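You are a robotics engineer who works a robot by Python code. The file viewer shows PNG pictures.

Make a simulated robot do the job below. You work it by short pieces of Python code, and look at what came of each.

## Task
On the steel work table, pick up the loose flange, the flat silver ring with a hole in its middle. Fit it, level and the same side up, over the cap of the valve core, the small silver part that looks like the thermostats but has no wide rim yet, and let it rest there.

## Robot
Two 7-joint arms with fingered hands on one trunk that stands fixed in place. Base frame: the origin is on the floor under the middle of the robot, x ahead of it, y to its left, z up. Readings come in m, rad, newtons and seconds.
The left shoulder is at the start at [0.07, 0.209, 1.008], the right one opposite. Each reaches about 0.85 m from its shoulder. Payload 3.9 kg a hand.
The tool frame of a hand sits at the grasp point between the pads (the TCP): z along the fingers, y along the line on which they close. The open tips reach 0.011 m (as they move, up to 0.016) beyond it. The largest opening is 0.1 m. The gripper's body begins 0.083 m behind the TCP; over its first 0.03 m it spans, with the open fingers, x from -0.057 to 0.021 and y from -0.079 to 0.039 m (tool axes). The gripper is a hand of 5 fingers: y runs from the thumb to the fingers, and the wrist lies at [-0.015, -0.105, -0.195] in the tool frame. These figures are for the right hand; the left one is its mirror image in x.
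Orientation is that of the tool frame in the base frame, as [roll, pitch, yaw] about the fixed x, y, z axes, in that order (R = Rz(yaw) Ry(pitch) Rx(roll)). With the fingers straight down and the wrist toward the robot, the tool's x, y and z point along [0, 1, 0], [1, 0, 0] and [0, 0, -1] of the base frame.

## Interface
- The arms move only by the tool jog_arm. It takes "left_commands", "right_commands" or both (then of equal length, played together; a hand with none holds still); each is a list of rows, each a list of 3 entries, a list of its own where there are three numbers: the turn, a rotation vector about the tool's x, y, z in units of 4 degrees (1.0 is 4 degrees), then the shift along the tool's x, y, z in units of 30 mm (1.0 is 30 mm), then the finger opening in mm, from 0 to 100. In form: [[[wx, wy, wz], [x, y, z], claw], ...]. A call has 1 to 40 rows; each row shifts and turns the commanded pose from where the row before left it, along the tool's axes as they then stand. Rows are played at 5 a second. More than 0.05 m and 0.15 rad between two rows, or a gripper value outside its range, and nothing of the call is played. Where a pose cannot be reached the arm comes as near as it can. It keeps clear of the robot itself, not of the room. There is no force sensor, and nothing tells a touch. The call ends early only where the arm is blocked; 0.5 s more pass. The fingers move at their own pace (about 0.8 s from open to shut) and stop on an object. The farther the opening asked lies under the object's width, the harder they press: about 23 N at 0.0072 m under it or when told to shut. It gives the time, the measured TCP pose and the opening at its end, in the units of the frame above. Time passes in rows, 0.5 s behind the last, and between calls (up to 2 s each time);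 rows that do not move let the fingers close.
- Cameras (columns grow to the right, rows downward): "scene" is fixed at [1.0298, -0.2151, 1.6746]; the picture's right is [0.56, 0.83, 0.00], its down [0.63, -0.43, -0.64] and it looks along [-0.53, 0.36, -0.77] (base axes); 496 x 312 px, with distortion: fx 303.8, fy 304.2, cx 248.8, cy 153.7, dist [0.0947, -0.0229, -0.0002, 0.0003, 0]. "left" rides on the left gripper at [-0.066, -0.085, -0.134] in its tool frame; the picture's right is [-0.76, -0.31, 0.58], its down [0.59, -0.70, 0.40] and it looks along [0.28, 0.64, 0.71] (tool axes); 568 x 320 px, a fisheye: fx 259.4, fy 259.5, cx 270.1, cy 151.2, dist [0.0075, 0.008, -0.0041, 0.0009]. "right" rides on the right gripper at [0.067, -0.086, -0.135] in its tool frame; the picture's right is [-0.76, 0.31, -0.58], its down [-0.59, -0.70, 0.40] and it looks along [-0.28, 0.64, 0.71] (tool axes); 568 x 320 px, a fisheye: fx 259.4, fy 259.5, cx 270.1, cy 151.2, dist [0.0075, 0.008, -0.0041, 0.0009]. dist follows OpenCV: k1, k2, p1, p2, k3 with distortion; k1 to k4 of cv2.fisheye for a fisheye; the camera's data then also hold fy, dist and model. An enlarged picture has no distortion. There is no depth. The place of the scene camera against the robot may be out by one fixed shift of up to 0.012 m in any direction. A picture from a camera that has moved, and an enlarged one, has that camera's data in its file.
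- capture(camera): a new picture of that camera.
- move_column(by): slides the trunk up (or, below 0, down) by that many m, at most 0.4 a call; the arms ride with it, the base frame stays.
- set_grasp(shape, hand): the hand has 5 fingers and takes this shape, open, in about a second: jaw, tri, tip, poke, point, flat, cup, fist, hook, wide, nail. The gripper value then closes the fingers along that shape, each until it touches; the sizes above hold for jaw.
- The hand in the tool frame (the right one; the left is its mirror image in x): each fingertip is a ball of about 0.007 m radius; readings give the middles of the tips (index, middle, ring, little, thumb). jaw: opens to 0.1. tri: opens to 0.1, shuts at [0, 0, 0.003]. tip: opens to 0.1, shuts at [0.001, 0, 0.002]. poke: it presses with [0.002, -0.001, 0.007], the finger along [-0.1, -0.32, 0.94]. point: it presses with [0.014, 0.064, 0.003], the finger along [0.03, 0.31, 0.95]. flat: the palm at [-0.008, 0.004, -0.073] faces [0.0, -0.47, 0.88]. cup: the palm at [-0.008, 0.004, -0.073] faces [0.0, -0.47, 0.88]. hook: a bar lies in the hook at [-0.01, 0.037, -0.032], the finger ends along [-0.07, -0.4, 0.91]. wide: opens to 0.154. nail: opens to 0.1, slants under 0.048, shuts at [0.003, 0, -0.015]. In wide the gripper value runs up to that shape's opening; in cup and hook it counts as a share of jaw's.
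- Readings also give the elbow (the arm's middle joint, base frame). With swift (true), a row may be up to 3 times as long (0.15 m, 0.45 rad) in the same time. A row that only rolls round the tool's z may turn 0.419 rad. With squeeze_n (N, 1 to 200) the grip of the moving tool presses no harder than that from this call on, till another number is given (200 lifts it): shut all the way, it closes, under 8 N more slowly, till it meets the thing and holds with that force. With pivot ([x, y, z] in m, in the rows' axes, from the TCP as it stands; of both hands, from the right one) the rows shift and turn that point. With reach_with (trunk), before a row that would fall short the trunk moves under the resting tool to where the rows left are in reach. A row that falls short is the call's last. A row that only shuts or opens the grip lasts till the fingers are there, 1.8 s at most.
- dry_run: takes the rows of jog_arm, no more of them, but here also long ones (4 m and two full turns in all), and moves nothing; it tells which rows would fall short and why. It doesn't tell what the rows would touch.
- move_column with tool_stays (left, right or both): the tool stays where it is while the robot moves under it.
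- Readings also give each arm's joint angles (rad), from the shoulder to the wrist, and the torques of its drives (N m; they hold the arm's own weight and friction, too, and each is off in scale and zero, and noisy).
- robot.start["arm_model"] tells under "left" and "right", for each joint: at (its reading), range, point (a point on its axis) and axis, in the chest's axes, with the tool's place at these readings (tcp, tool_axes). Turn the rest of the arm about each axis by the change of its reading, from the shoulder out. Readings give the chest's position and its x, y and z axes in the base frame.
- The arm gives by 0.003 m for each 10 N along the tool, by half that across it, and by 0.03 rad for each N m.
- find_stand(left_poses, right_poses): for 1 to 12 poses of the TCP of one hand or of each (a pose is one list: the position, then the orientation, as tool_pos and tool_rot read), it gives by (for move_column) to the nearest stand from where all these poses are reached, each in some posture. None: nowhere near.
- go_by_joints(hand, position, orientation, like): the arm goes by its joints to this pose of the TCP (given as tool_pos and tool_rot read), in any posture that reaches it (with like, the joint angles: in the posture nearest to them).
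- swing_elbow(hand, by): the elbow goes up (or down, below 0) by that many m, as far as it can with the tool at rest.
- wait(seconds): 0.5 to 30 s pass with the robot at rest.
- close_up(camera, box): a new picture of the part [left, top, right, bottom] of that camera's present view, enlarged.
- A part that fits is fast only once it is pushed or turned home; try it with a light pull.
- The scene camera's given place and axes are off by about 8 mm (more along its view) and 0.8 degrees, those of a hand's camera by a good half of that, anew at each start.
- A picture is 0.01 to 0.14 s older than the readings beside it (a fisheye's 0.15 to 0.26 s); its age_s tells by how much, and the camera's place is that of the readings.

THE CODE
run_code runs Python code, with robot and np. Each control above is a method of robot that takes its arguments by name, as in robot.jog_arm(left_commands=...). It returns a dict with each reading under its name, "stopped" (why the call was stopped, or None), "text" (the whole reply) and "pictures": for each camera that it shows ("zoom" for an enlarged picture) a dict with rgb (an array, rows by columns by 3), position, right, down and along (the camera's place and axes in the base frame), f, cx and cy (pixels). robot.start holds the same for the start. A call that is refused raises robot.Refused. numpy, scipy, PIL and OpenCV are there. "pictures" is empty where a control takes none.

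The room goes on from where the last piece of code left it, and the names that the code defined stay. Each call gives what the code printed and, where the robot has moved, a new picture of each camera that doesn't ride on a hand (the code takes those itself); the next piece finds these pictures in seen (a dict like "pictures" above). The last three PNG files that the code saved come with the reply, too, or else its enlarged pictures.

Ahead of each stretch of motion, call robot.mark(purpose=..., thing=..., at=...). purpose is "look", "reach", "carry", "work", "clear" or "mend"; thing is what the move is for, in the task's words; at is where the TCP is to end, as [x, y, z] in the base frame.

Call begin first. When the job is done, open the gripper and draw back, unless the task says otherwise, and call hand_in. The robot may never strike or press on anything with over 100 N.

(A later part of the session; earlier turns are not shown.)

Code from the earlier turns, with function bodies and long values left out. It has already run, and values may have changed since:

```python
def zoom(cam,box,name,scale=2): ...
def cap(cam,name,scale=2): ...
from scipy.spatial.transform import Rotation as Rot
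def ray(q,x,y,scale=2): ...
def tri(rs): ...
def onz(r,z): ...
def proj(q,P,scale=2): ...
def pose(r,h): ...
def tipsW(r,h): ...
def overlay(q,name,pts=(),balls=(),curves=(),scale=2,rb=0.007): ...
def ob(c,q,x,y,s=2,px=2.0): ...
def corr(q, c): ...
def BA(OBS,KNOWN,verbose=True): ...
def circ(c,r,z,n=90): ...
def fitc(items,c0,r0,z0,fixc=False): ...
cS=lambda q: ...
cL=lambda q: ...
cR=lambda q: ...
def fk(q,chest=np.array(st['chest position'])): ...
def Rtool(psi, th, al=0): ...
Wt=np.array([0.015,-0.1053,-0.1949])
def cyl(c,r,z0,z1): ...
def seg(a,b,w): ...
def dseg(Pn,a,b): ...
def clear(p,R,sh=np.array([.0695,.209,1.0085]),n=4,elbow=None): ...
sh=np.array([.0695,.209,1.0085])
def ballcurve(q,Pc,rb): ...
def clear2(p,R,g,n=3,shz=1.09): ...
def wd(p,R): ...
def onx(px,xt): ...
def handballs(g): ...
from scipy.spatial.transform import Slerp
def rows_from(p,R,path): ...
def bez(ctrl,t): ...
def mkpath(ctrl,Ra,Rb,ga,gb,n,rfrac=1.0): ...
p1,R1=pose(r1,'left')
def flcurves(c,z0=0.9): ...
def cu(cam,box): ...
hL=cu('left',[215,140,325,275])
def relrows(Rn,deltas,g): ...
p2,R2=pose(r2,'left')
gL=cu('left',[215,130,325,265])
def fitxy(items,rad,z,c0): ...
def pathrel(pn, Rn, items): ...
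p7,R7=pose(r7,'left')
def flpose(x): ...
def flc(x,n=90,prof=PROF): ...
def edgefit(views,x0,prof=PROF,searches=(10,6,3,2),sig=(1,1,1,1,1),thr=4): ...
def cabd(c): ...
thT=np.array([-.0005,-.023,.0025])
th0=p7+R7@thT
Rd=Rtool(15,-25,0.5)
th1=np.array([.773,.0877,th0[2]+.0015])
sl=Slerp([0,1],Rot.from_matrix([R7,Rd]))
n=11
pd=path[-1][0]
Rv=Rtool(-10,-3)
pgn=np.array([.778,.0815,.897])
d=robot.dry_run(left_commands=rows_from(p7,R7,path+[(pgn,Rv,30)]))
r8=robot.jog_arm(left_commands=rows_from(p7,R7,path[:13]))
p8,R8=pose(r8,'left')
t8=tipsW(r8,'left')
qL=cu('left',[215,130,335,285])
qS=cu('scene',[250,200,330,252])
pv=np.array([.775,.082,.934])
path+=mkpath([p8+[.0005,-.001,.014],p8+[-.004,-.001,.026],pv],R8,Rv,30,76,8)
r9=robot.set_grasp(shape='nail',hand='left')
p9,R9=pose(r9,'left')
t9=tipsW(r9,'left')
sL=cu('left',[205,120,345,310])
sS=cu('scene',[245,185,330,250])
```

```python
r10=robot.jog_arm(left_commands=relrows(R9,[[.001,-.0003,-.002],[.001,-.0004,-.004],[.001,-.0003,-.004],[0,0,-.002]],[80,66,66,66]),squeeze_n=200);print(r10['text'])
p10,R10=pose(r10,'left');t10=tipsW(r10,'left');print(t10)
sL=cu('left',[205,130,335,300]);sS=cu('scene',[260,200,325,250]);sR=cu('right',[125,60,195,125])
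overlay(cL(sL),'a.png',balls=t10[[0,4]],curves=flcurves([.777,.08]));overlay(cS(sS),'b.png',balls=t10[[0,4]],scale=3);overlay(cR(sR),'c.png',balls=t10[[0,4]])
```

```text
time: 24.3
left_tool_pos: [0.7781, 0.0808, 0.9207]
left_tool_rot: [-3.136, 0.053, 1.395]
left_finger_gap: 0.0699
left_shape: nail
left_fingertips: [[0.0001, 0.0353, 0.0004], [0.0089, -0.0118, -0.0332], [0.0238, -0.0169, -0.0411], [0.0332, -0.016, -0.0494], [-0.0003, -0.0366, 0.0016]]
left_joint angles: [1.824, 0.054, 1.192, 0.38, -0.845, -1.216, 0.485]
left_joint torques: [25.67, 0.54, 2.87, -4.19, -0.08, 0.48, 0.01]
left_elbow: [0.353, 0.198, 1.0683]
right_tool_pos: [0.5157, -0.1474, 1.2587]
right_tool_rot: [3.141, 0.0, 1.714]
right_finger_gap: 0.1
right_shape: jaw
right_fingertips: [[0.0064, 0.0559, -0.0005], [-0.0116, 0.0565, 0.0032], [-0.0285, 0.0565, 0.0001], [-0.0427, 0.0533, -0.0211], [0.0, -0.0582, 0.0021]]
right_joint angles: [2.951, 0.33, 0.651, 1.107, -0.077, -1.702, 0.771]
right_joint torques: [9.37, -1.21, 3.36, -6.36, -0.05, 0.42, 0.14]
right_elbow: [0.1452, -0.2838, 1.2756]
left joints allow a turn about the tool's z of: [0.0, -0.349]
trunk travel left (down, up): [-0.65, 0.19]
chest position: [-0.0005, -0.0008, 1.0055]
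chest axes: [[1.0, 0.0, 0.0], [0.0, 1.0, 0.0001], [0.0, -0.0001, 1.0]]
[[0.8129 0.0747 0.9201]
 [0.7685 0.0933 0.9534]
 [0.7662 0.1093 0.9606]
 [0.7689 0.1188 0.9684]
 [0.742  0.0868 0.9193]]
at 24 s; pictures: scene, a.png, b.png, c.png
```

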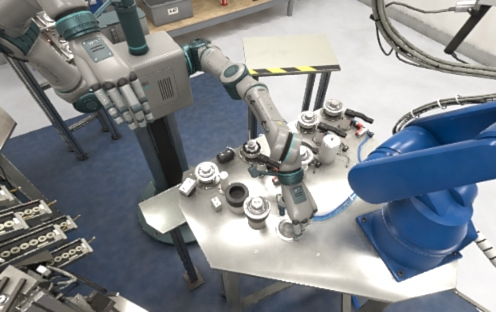

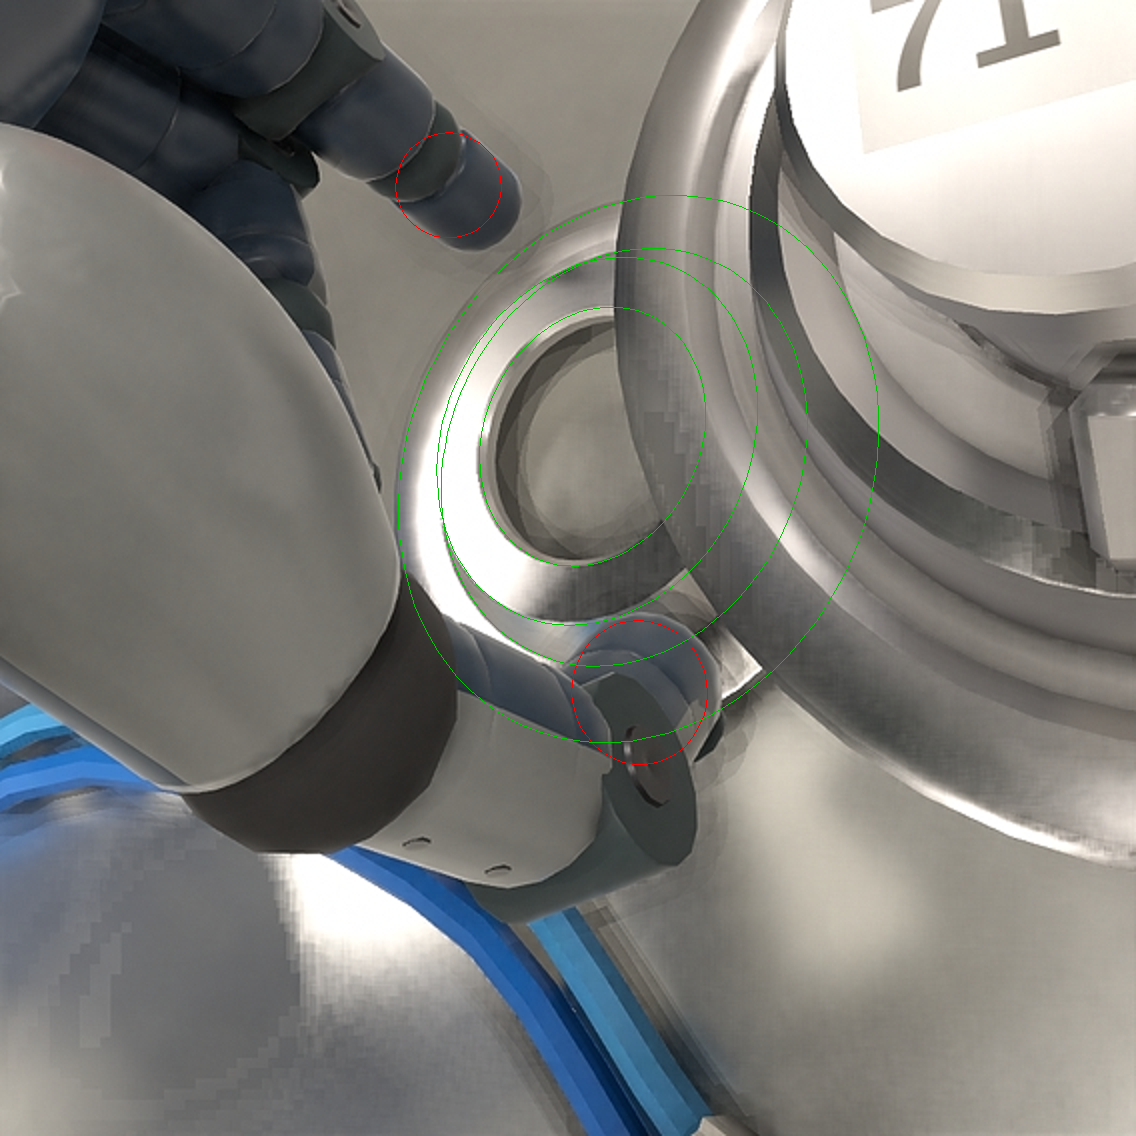

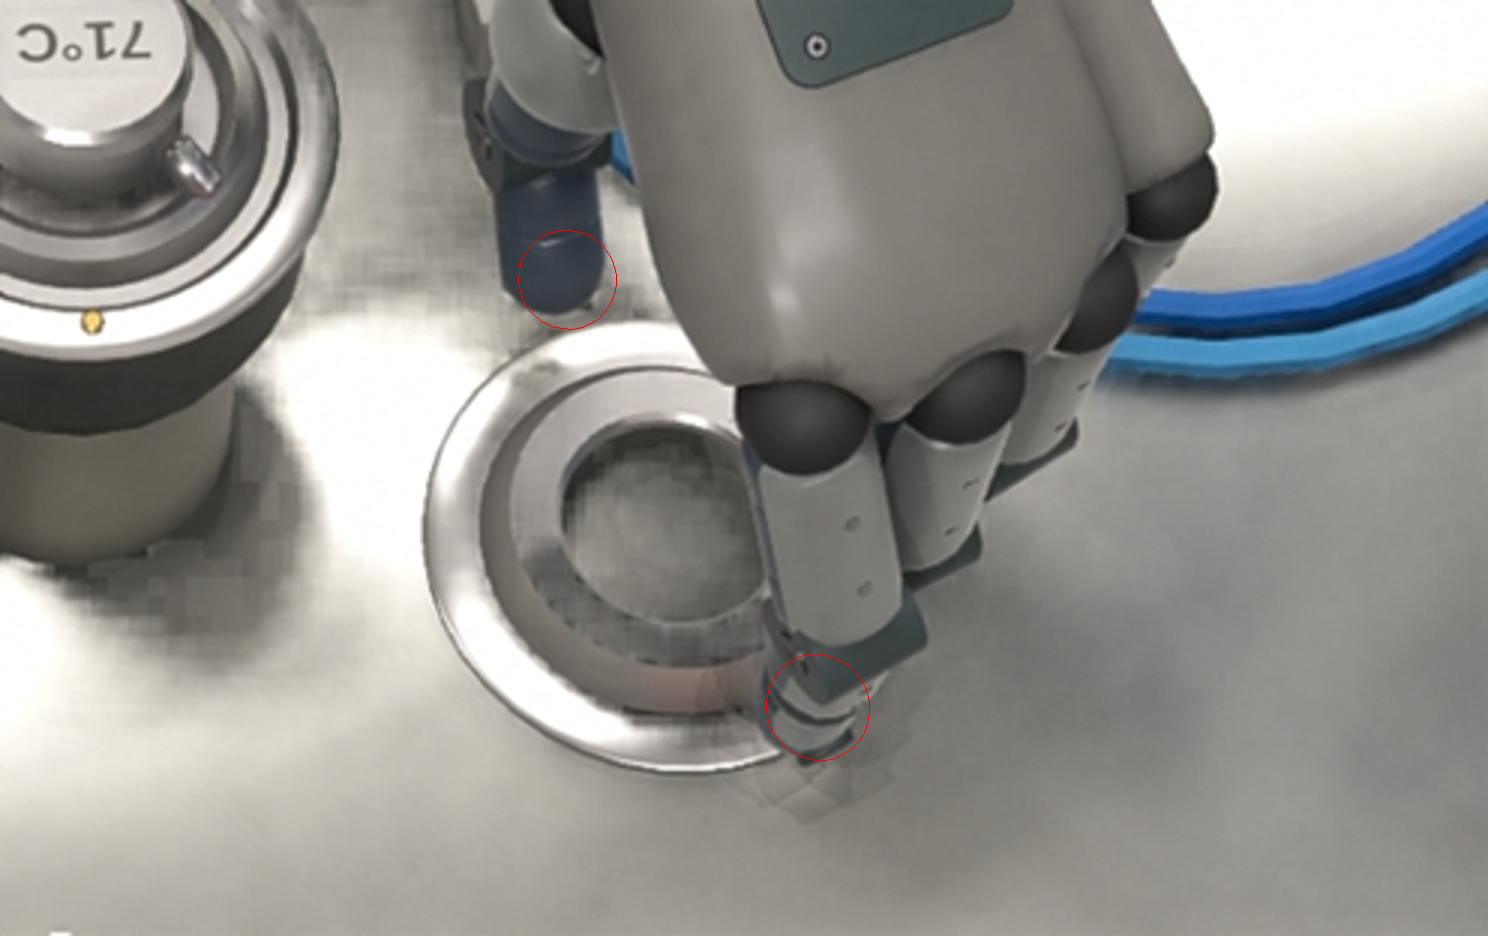

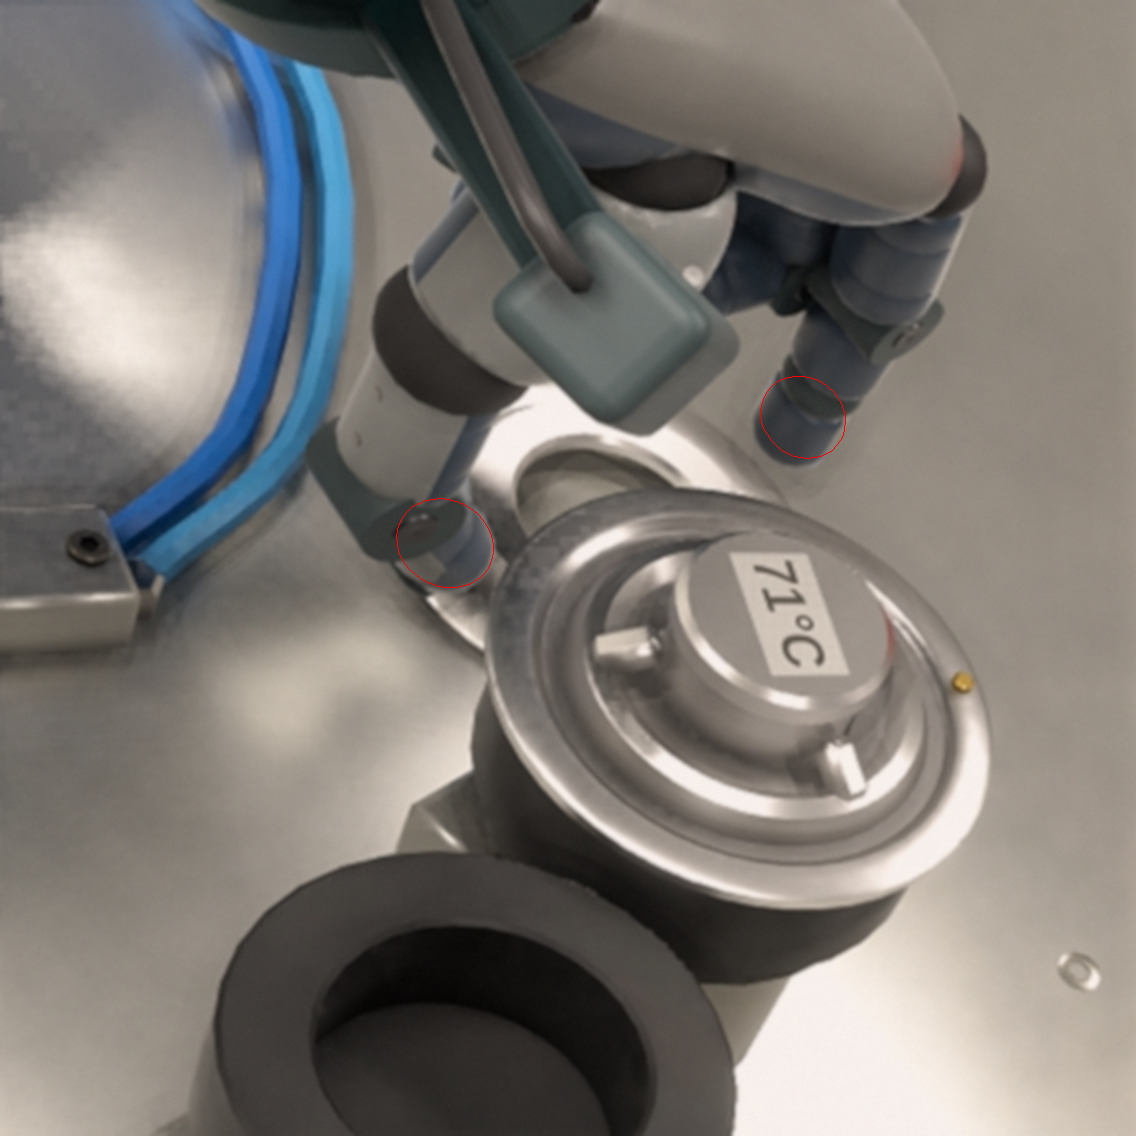

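```python
def tl_(X): return R10.T@(X-p10)
def onxq(q,px,xt,s=2):
    o,d=ray(q,*px,s);o=R10.T@(o-p10);d=R10.T@d;return o+d*(xt-o[0])/d[0]
print('itip',tl_(tri([ray(cL(sL),473,202),ray(cR(sR),797,424),ray(cS(sS),806,708,3)])[0]),onxq(cL(sL),(473,202),0))
print('iDIP',onxq(cL(sL),(421,156),-.0005),'iPIP',onxq(cL(sL),(300,62),-.002))
print('ttip',tl_(tri([ray(cL(sL),648,688),ray(cR(sR),452,548),ray(cS(sS),552,265,3)])[0]))
X,e=tri([ray(cL(sL),645,765),ray(cR(sR),420,520),ray(cS(sS),485,140,3)]);print('tIP face',tl_(X),e)
a_=zoom('right',[140,85,165,105],'a.png');b_=zoom('left',[265,225,310,280],'b.png');c_=zoom('scene',[288,230,308,248],'c.png')
```

```text
itip [-0.0003  0.0339  0.0029] [0.     0.0346 0.0052]
iDIP [-0.0005  0.0372 -0.0053] iPIP [-0.002   0.039  -0.0291]
ttip [-0.0028 -0.0381 -0.0014]
tIP face [-0.009  -0.0513 -0.0203] [0.0007, 0.0009, 0.0003]
a.png {'position': array([ 0.4204, -0.0943,  1.3936]), 'right': array([ 0.4113, -0.7061,  0.5763]), 'down': array([-0.611 , -0.6828, -0.4006]), 'along': array([ 0.6763, -0.1874, -0.7124]), 'f': 2118.9, 'cx': 1335.9, 'cy': 787.2, 'age_s': 0.216}
b.png {'position': array([0.6831, 0.0376, 1.0594]), 'right': array([-0.4431, -0.7189, -0.5356]), 'down': array([-0.5955,  0.6826, -0.4235]), 'along': array([ 0.6701,  0.1313, -0.7306]), 'f': 2118.9, 'cx': 128.0, 'cy': -603.1, 'age_s': 0.206}
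c.png {'position': array([ 1.0298, -0.2151,  1.6746]), 'right': array([0.5638, 0.8259, 0.    ]), 'down': array([ 0.6345, -0.4331, -0.6402]), 'along': array([-0.5288,  0.3609, -0.7682]), 'f': 4853.7, 'cx': -530.4, 'cy': -1192.4, 'age_s': 0.035}
at 24 s; pictures: a.png, b.png, c.png
```

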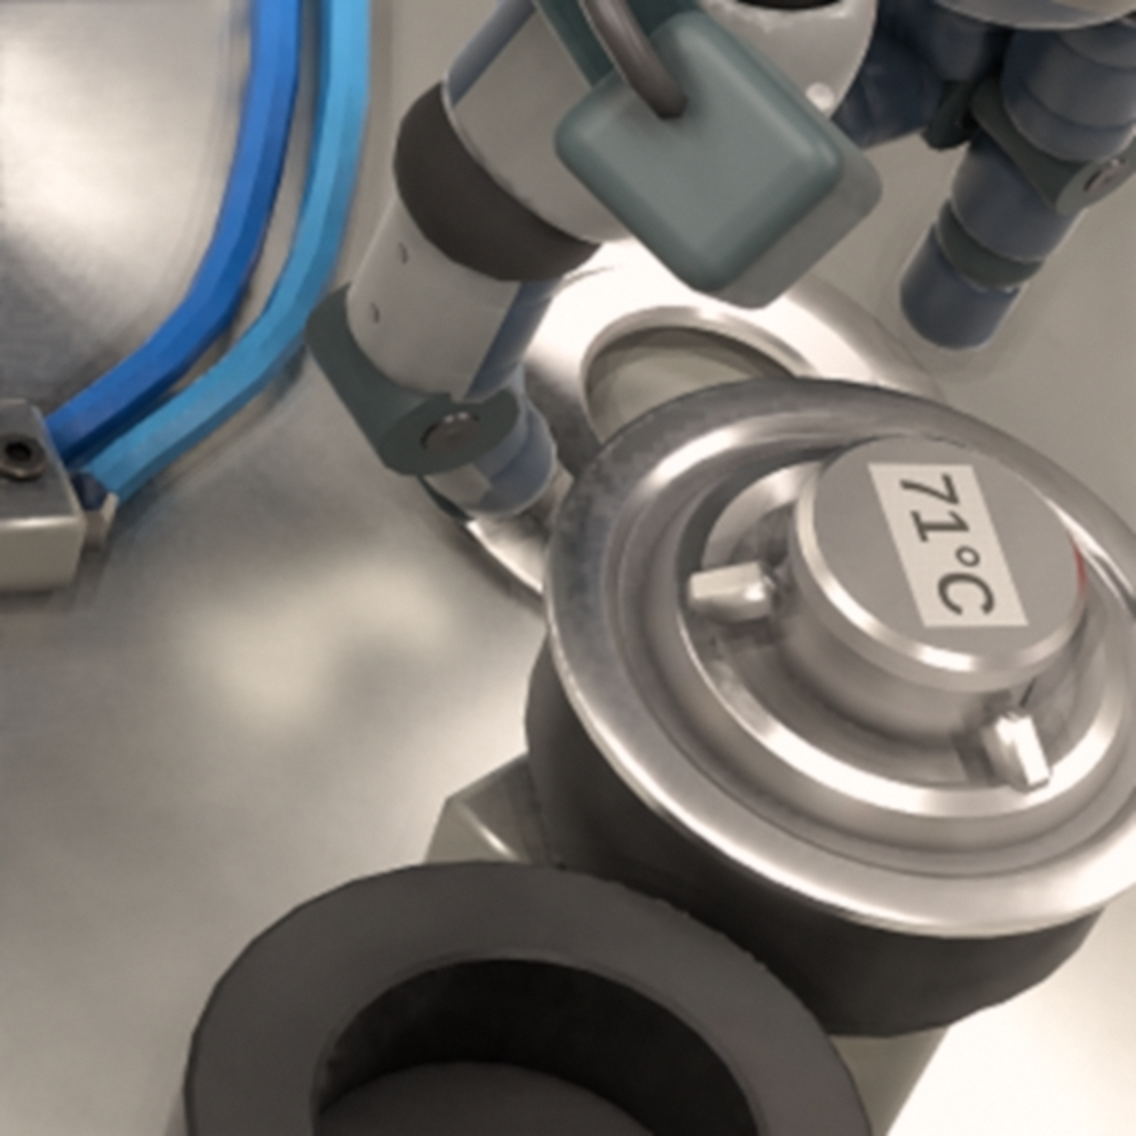

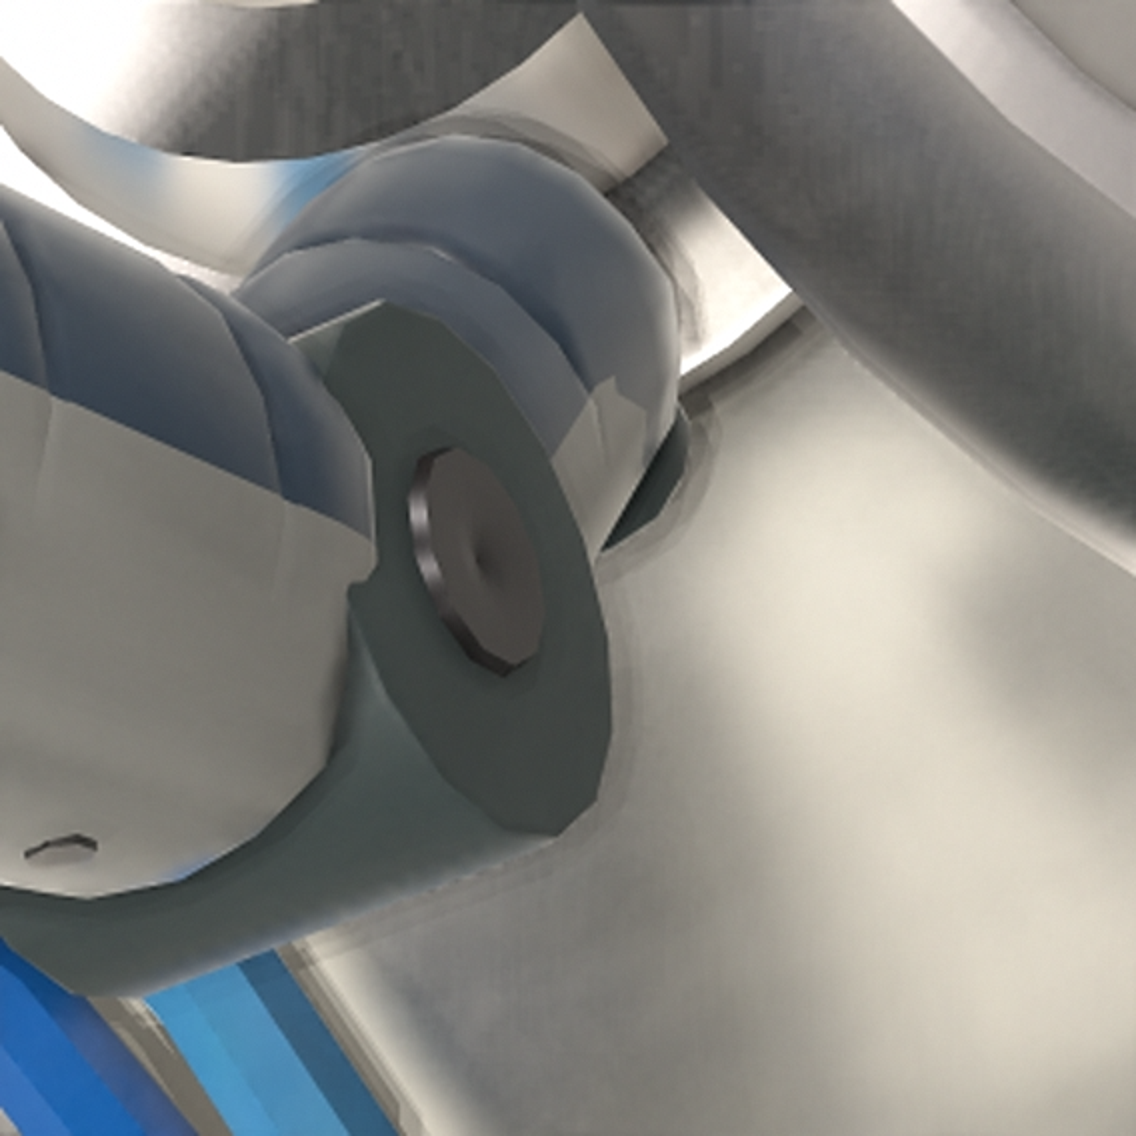

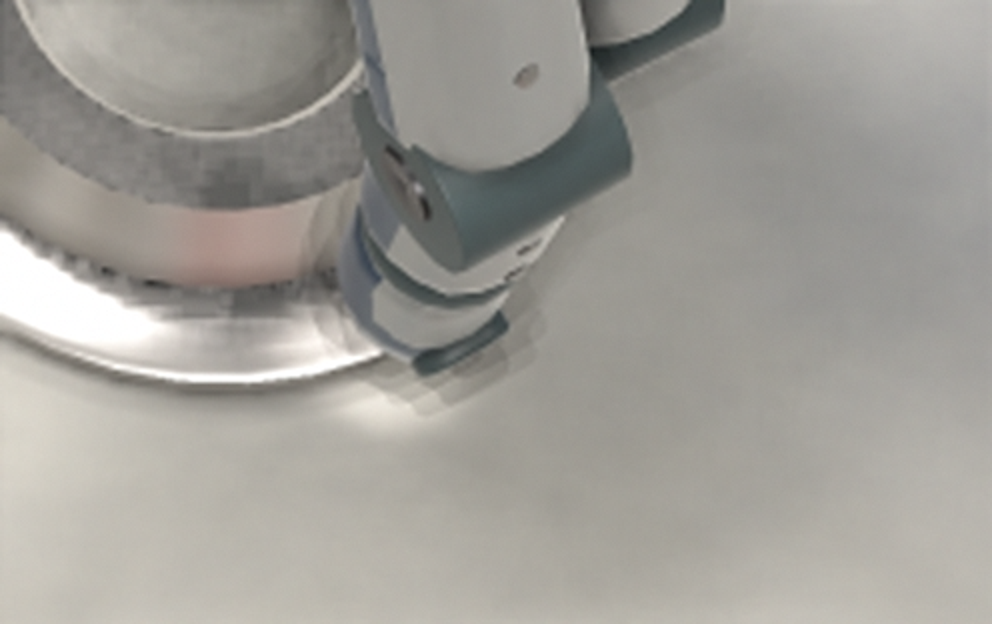

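```python
sS=cu('scene',[260,200,325,250])
x,m,n_=edgefit([cS(sS)],[.777,.08,.901,0,0]);print(x[:3],np.degrees(x[3:]),m,n_, onz((sS['position'],(x[:3]-cS(sS)['position'])),.9))
uL=cu('left',[235,140,290,195]);uR=cu('right',[150,75,185,100]);uS=cu('scene',[272,205,304,228])
overlay(cL(uL),'a.png',balls=t10[[0]]);overlay(cR(uR),'b.png',balls=t10[[0,4]]);overlay(cS(uS),'c.png',balls=t10[[0,4]],curves=flc(x))
```

```text
[0.7725 0.0832 0.8909] [-1.0444  1.2854] 0.26261884832525206 [354] [0.7815 0.0816 0.9   ]
at 24 s; pictures: a.png, b.png, c.png
```

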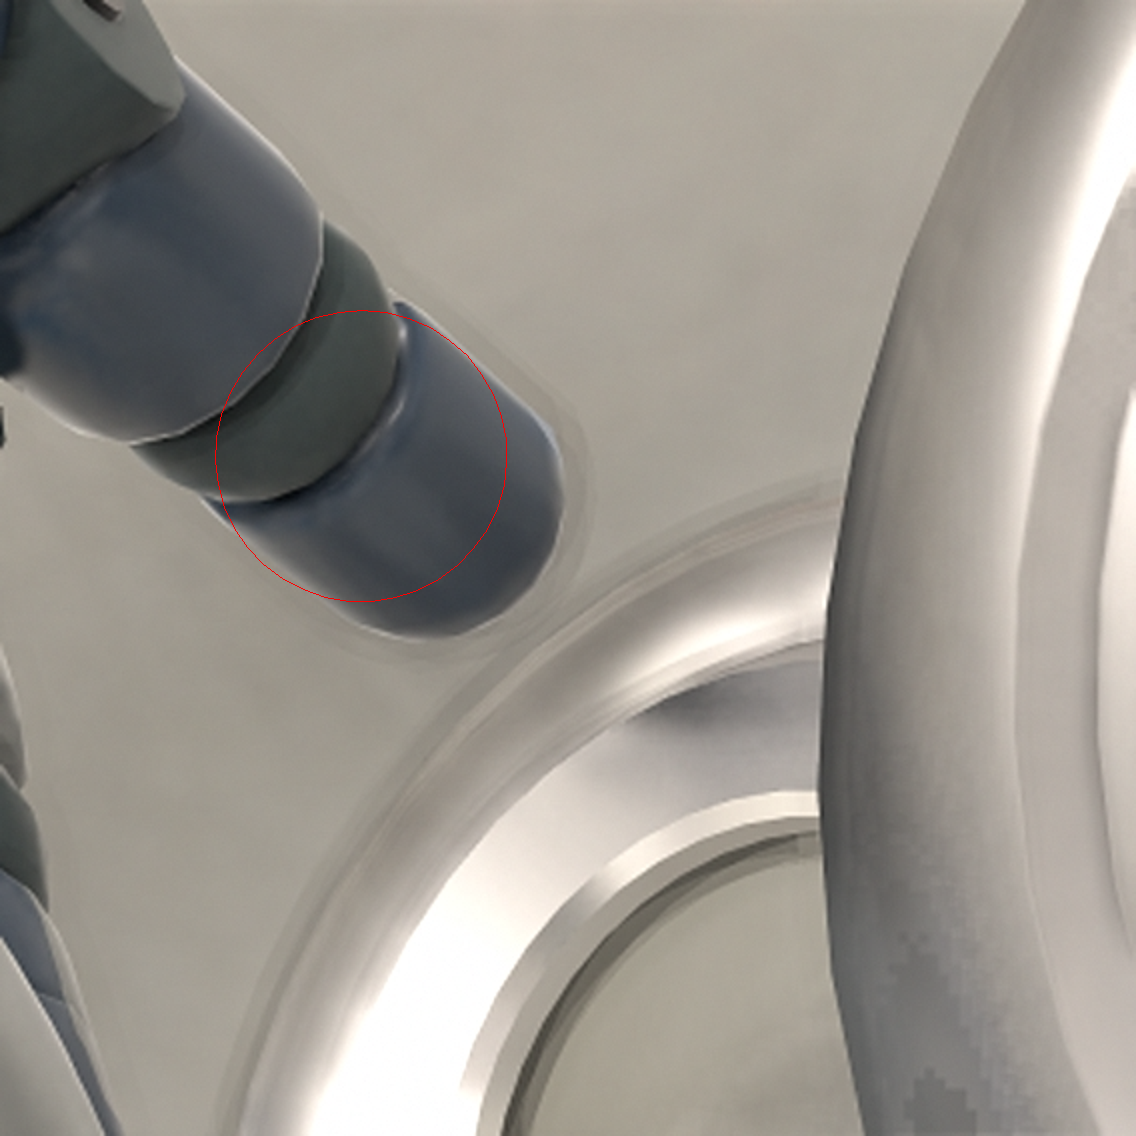

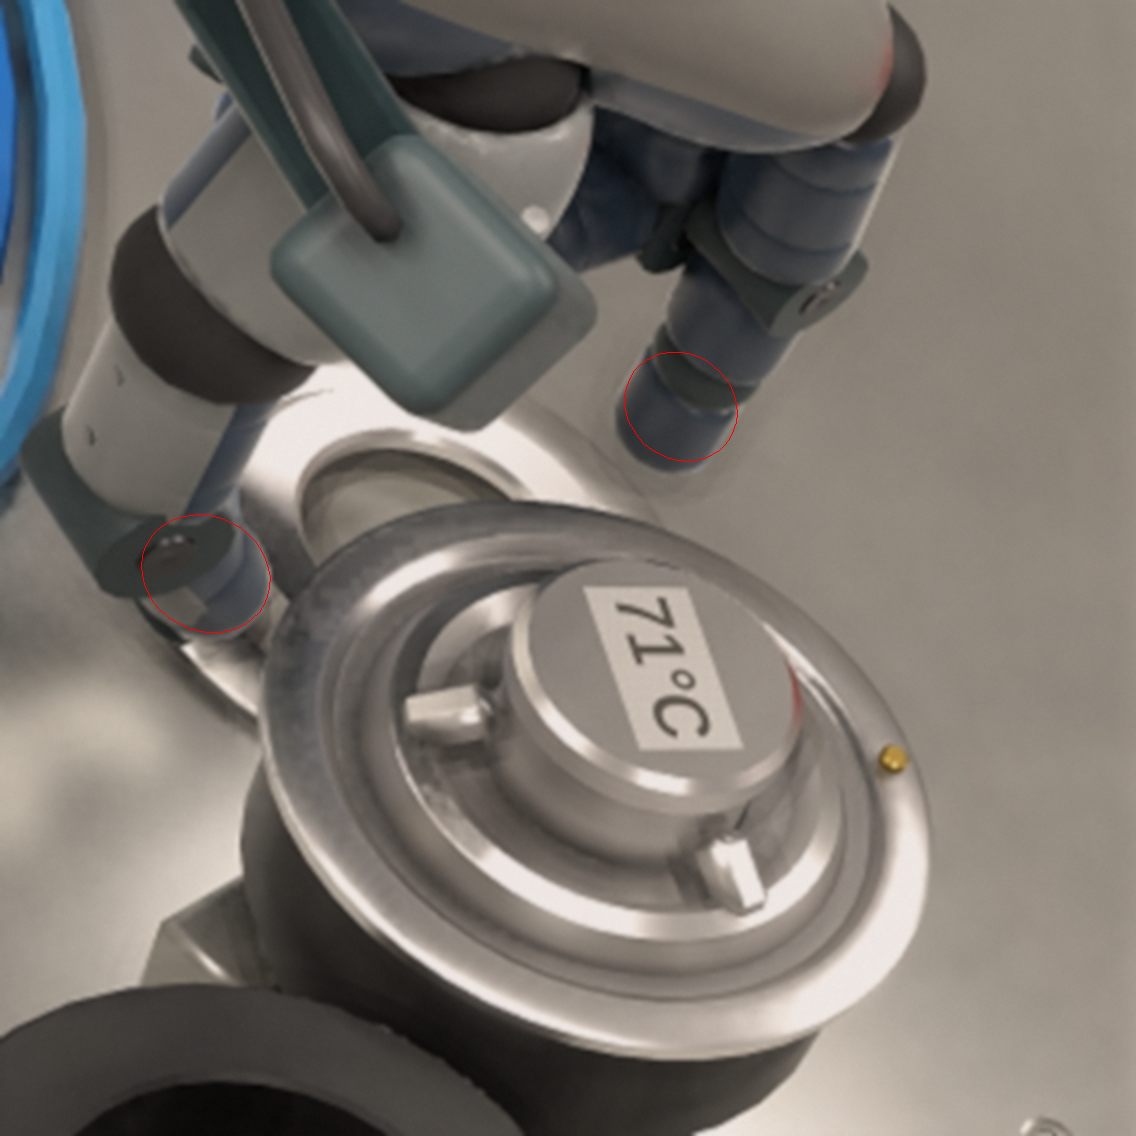

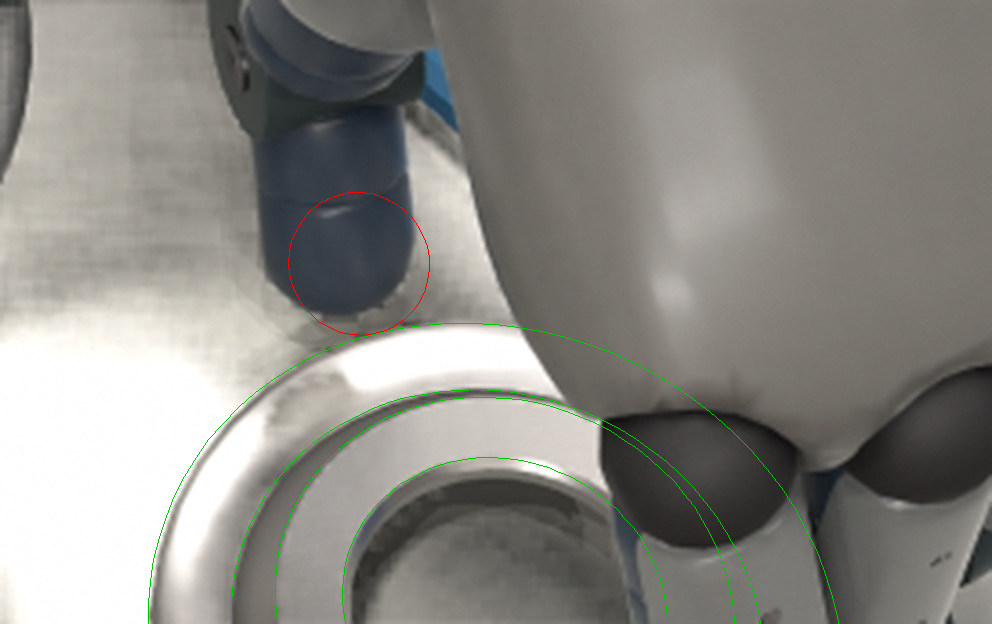

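```python
A_=tri([ray(cL(uL),422,497),ray(cS(c_),426,272),ray(cR(uR),672,420)]);B_=tri([ray(cL(sL),648,688),ray(cS(uS),339,240),ray(cR(uR),214,580)])
print(A_,tl_(A_[0]));print(B_,tl_(B_[0]))
print(tri([ray(cL(b_),470,355),ray(cS(uS),339,240)]))
xL,m,n_=edgefit([cL(sL)],[.777,.08,.9,0,0]);print(xL[:3],np.degrees(xL[3:]),m,n_)
oS_=cS(sS)['position'];oL_=cL(sL)['position']
print(tri([(oS_,(x[:3]-oS_)/np.linalg.norm(x[:3]-oS_)),(oL_,(xL[:3]-oL_)/np.linalg.norm(xL[:3]-oL_))]), onz((oS_,x[:3]-oS_),.9))
```

```text
(array([0.8111, 0.0743, 0.9179]), [0.0007, 0.0, 0.0007]) [-0.0005  0.0337  0.0027]
(array([0.7401, 0.0849, 0.9225]), [0.0002, 0.0006, 0.0004]) [-0.0027 -0.0382 -0.0015]
(array([0.74  , 0.0853, 0.9225]), [0.0002, 0.0002])
[0.7772 0.0801 0.9007] [ 0.125  -0.2058] 0.3195107162887253 [250]
(array([0.7761, 0.0793, 0.9022]), [0.0004, 0.0004]) [0.7754 0.0798 0.9   ]
at 24 s; pictures: none, as the robot has not moved
```

```python
def ontool(q,px,pp,RR,xt=0):
    o,d=ray(cL(q),*px);o=RR.T@(o-pp);d=RR.T@d;return o+d*(xt-o[0])/d[0]
print('h',ontool(hL,(436,170),p1,R1),ontool(hL,(674,826),p1,R1))
print('g',ontool(gL,(430,252),p2,R2),ontool(gL,(675,922),p2,R2))
print('q',ontool(qL,(450,312),p8,R8),ontool(qL,(578,642),p8,R8),r8['left_fingertips'][0],r8['left_fingertips'][4])
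print('now',ontool(uL,(422,497),p10,R10),ontool(b_,(470,355),p10,R10))
print('g tri',R2.T@(np.array([0.8673,0.0613,0.9127])-p2),R2.T@(np.array([0.8038,0.0292,0.9131])-p2))
```

```text
h [0.     0.0362 0.005 ] [ 0.     -0.0365  0.0041]
g [0.     0.037  0.0053] [ 0.     -0.0358  0.005 ]
q [0.     0.0208 0.0018] [ 0.     -0.0209  0.0034] [0.0003, 0.0223, 0.0042] [-0.0005, -0.0221, 0.0032]
now [0.     0.0347 0.0047] [ 0.     -0.0362  0.0035]
g tri [-0.002   0.0335  0.0024] [-0.002  -0.0377  0.0019]
at 24 s; pictures: none, as the robot has not moved
```

```python
w=np.cross(R10[:,1],[0,0,1.])*np.radians(1.1)
D=np.array([0,0,-.0098])
items=[(D*.3,w*.5,66),(D*.65,w,66),(D*.9,w,66),(D,w,66),(D,w,66)]
r11=robot.jog_arm(left_commands=pathrel(p10,R10,items));print(r11['text'])
p11,R11=pose(r11,'left');t11=tipsW(r11,'left');print(t11)
vL=cu('left',[215,140,325,285]);vS=cu('scene',[260,200,325,250]);vR=cu('right',[150,75,185,100])
overlay(cL(vL),'a.png',balls=t11[[0,4]]);overlay(cS(vS),'b.png',balls=t11[[0,4]],scale=3);overlay(cR(vR),'c.png',balls=t11[[0,4]])
```

```text
time: 25.8
left_tool_pos: [0.7758, 0.0827, 0.9158]
left_tool_rot: [3.127, 0.049, 1.394]
left_finger_gap: 0.0683
left_shape: nail
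left_fingertips: [[-0.0019, 0.0243, -0.0013], [0.008, -0.016, -0.0478], [0.0227, -0.0197, -0.0534], [0.032, -0.0168, -0.0616], [-0.0013, -0.027, -0.0024]]
left_joint angles: [1.852, 0.131, 1.154, 0.538, -0.887, -1.136, 0.536]
left_joint torques: [23.01, 0.86, 3.17, -3.93, -0.23, 0.36, 0.0]
left_elbow: [0.3537, 0.2202, 1.0744]
right_tool_pos: [0.5151, -0.1472, 1.2581]
right_tool_rot: [3.141, 0.0, 1.714]
right_finger_gap: 0.1
right_shape: jaw
right_fingertips: [[0.0064, 0.0559, -0.0005], [-0.0116, 0.0565, 0.0032], [-0.0285, 0.0565, 0.0001], [-0.0427, 0.0533, -0.0211], [0.0, -0.0582, 0.0021]]
right_joint angles: [2.951, 0.332, 0.651, 1.107, -0.079, -1.7, 0.771]
right_joint torques: [8.74, -1.46, 3.48, -6.75, -0.02, 0.38, 0.11]
right_elbow: [0.1452, -0.2838, 1.2756]
left joints allow a turn about the tool's z of: [0.175, -0.524]
trunk travel left (down, up): [-0.65, 0.19]
chest position: [-0.0009, -0.0007, 1.0055]
chest axes: [[1.0, 0.0, 0.0005], [0.0, 1.0, 0.0], [-0.0005, 0.0, 1.0]]
[[0.7994 0.0766 0.9175]
 [0.7612 0.0958 0.9629]
 [0.7601 0.1112 0.9677]
 [0.7645 0.1202 0.9755]
 [0.749  0.0863 0.9179]]
at 26 s; pictures: scene, a.png, b.png, c.png
```

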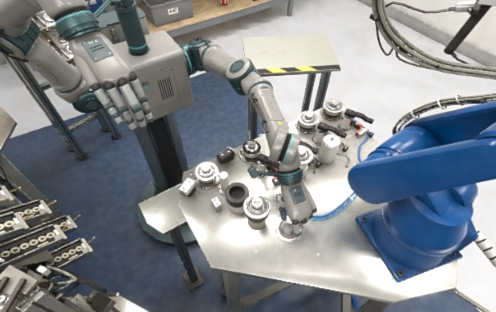

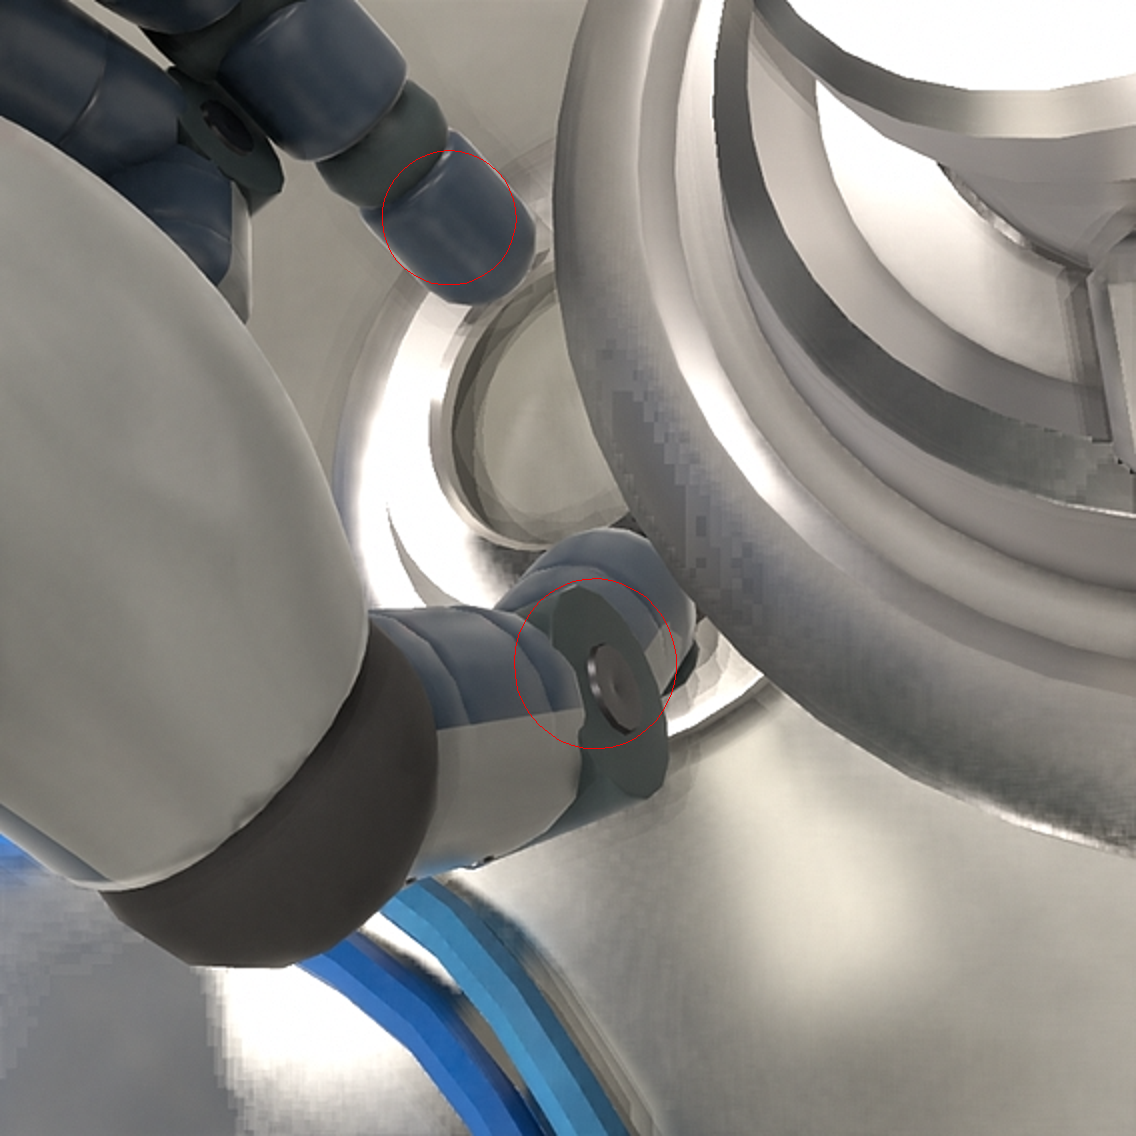

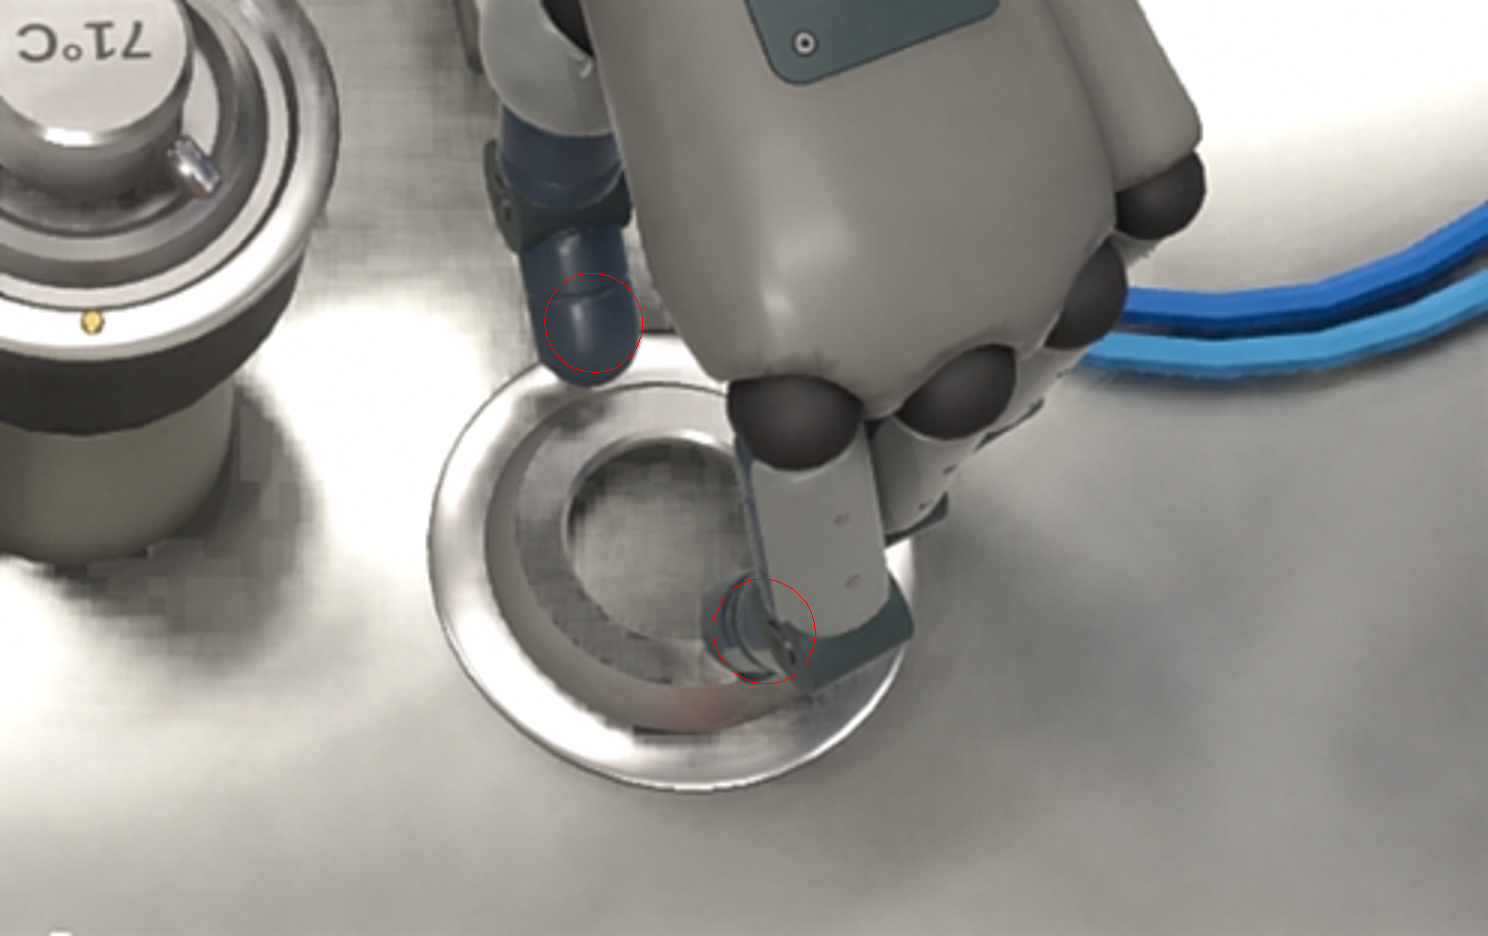

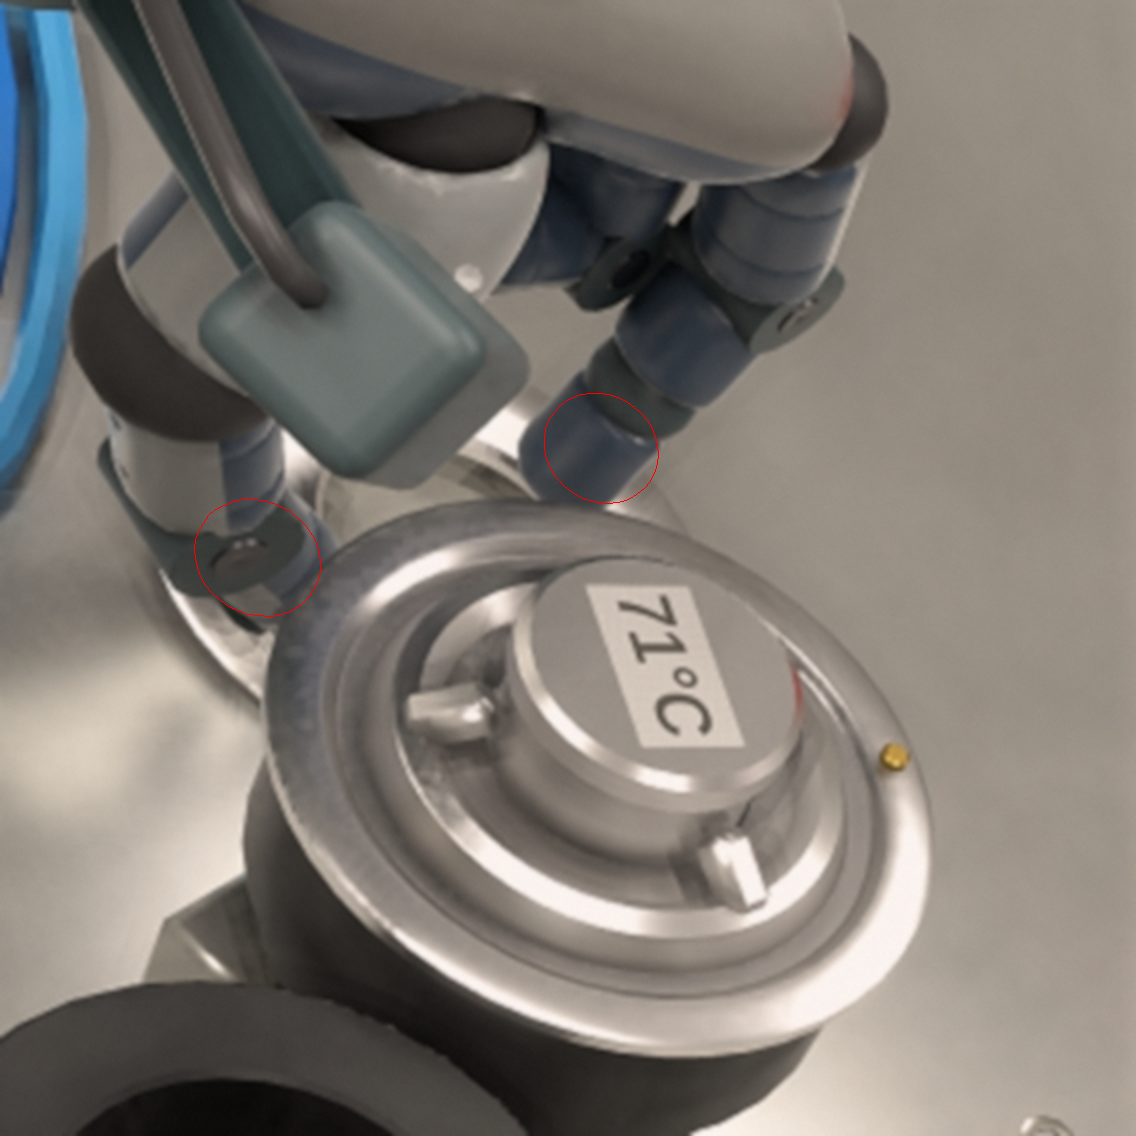

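```python
x,m,n_=edgefit([cS(vS)],[.779,.079,.901,0,0]);oS_=cS(vS)['position'];FL3=onz((oS_,x[:3]-oS_),.9);print(x,FL3)
r12=robot.jog_arm(left_commands=relrows(R11,[[0,0,.005],[0,0,.005],[0,0,.002],[0,0,0]],[66,78,78,78]),squeeze_n=5);print(r12['text'])
p12,R12=pose(r12,'left');t12=tipsW(r12,'left');print(t12)
vL=cu('left',[215,130,335,300]);vS=cu('scene',[260,200,325,250]);vR=cu('right',[150,75,185,100])
x,m,n_=edgefit([cS(vS)],[.779,.079,.901,0,0]);FL3=onz((oS_,x[:3]-oS_),.9);print(x,FL3)
overlay(cL(vL),'a.png',balls=t12[[0,4]]);overlay(cS(vS),'b.png',balls=t12[[0,4]],scale=3);overlay(cR(vR),'c.png',balls=t12[[0,4]])
```

```text
[ 0.7773  0.0799  0.8974 -0.0255  0.0229] [0.7781 0.0789 0.9   ]
time: 27.1
left_tool_pos: [0.7783, 0.084, 0.9258]
left_tool_rot: [3.13, 0.051, 1.394]
left_finger_gap: 0.0781
left_shape: nail
left_fingertips: [[-0.0002, 0.0463, 0.0014], [0.0095, -0.0116, -0.0327], [0.0231, -0.0176, -0.0421], [0.0333, -0.0158, -0.0507], [0.0001, -0.0464, 0.0028]]
left_joint angles: [1.85, 0.099, 1.168, 0.469, -0.86, -1.175, 0.511]
left_joint torques: [25.3, 0.24, 3.4, -4.5, -0.1, 0.43, 0.04]
left_elbow: [0.3526, 0.2088, 1.0763]
right_tool_pos: [0.5152, -0.1486, 1.2584]
right_tool_rot: [3.141, 0.0, 1.714]
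right_finger_gap: 0.1
right_shape: jaw
right_fingertips: [[0.0064, 0.0559, -0.0005], [-0.0116, 0.0565, 0.0032], [-0.0285, 0.0565, 0.0001], [-0.0427, 0.0533, -0.0211], [0.0, -0.0582, 0.0021]]
right_joint angles: [2.951, 0.33, 0.651, 1.107, -0.077, -1.702, 0.771]
right_joint torques: [9.34, -0.64, 3.5, -6.33, -0.08, 0.42, 0.11]
right_elbow: [0.1452, -0.2838, 1.2756]
left joints allow a turn about the tool's z of: [0.175, -0.524]
trunk travel left (down, up): [-0.65, 0.19]
chest position: [-0.0005, -0.0007, 1.0055]
chest axes: [[1.0, 0.0, 0.0], [0.0, 1.0, 0.0], [0.0, 0.0, 1.0]]
[[0.8238 0.0756 0.9249]
 [0.7685 0.0971 0.9578]
 [0.7649 0.112  0.9665]
 [0.7685 0.1222 0.9746]
 [0.7326 0.0921 0.9225]]
[ 0.7764  0.0806  0.8959 -0.0179  0.0119] [0.7777 0.079  0.9   ]
at 27 s; pictures: scene, a.png, b.png, c.png
```

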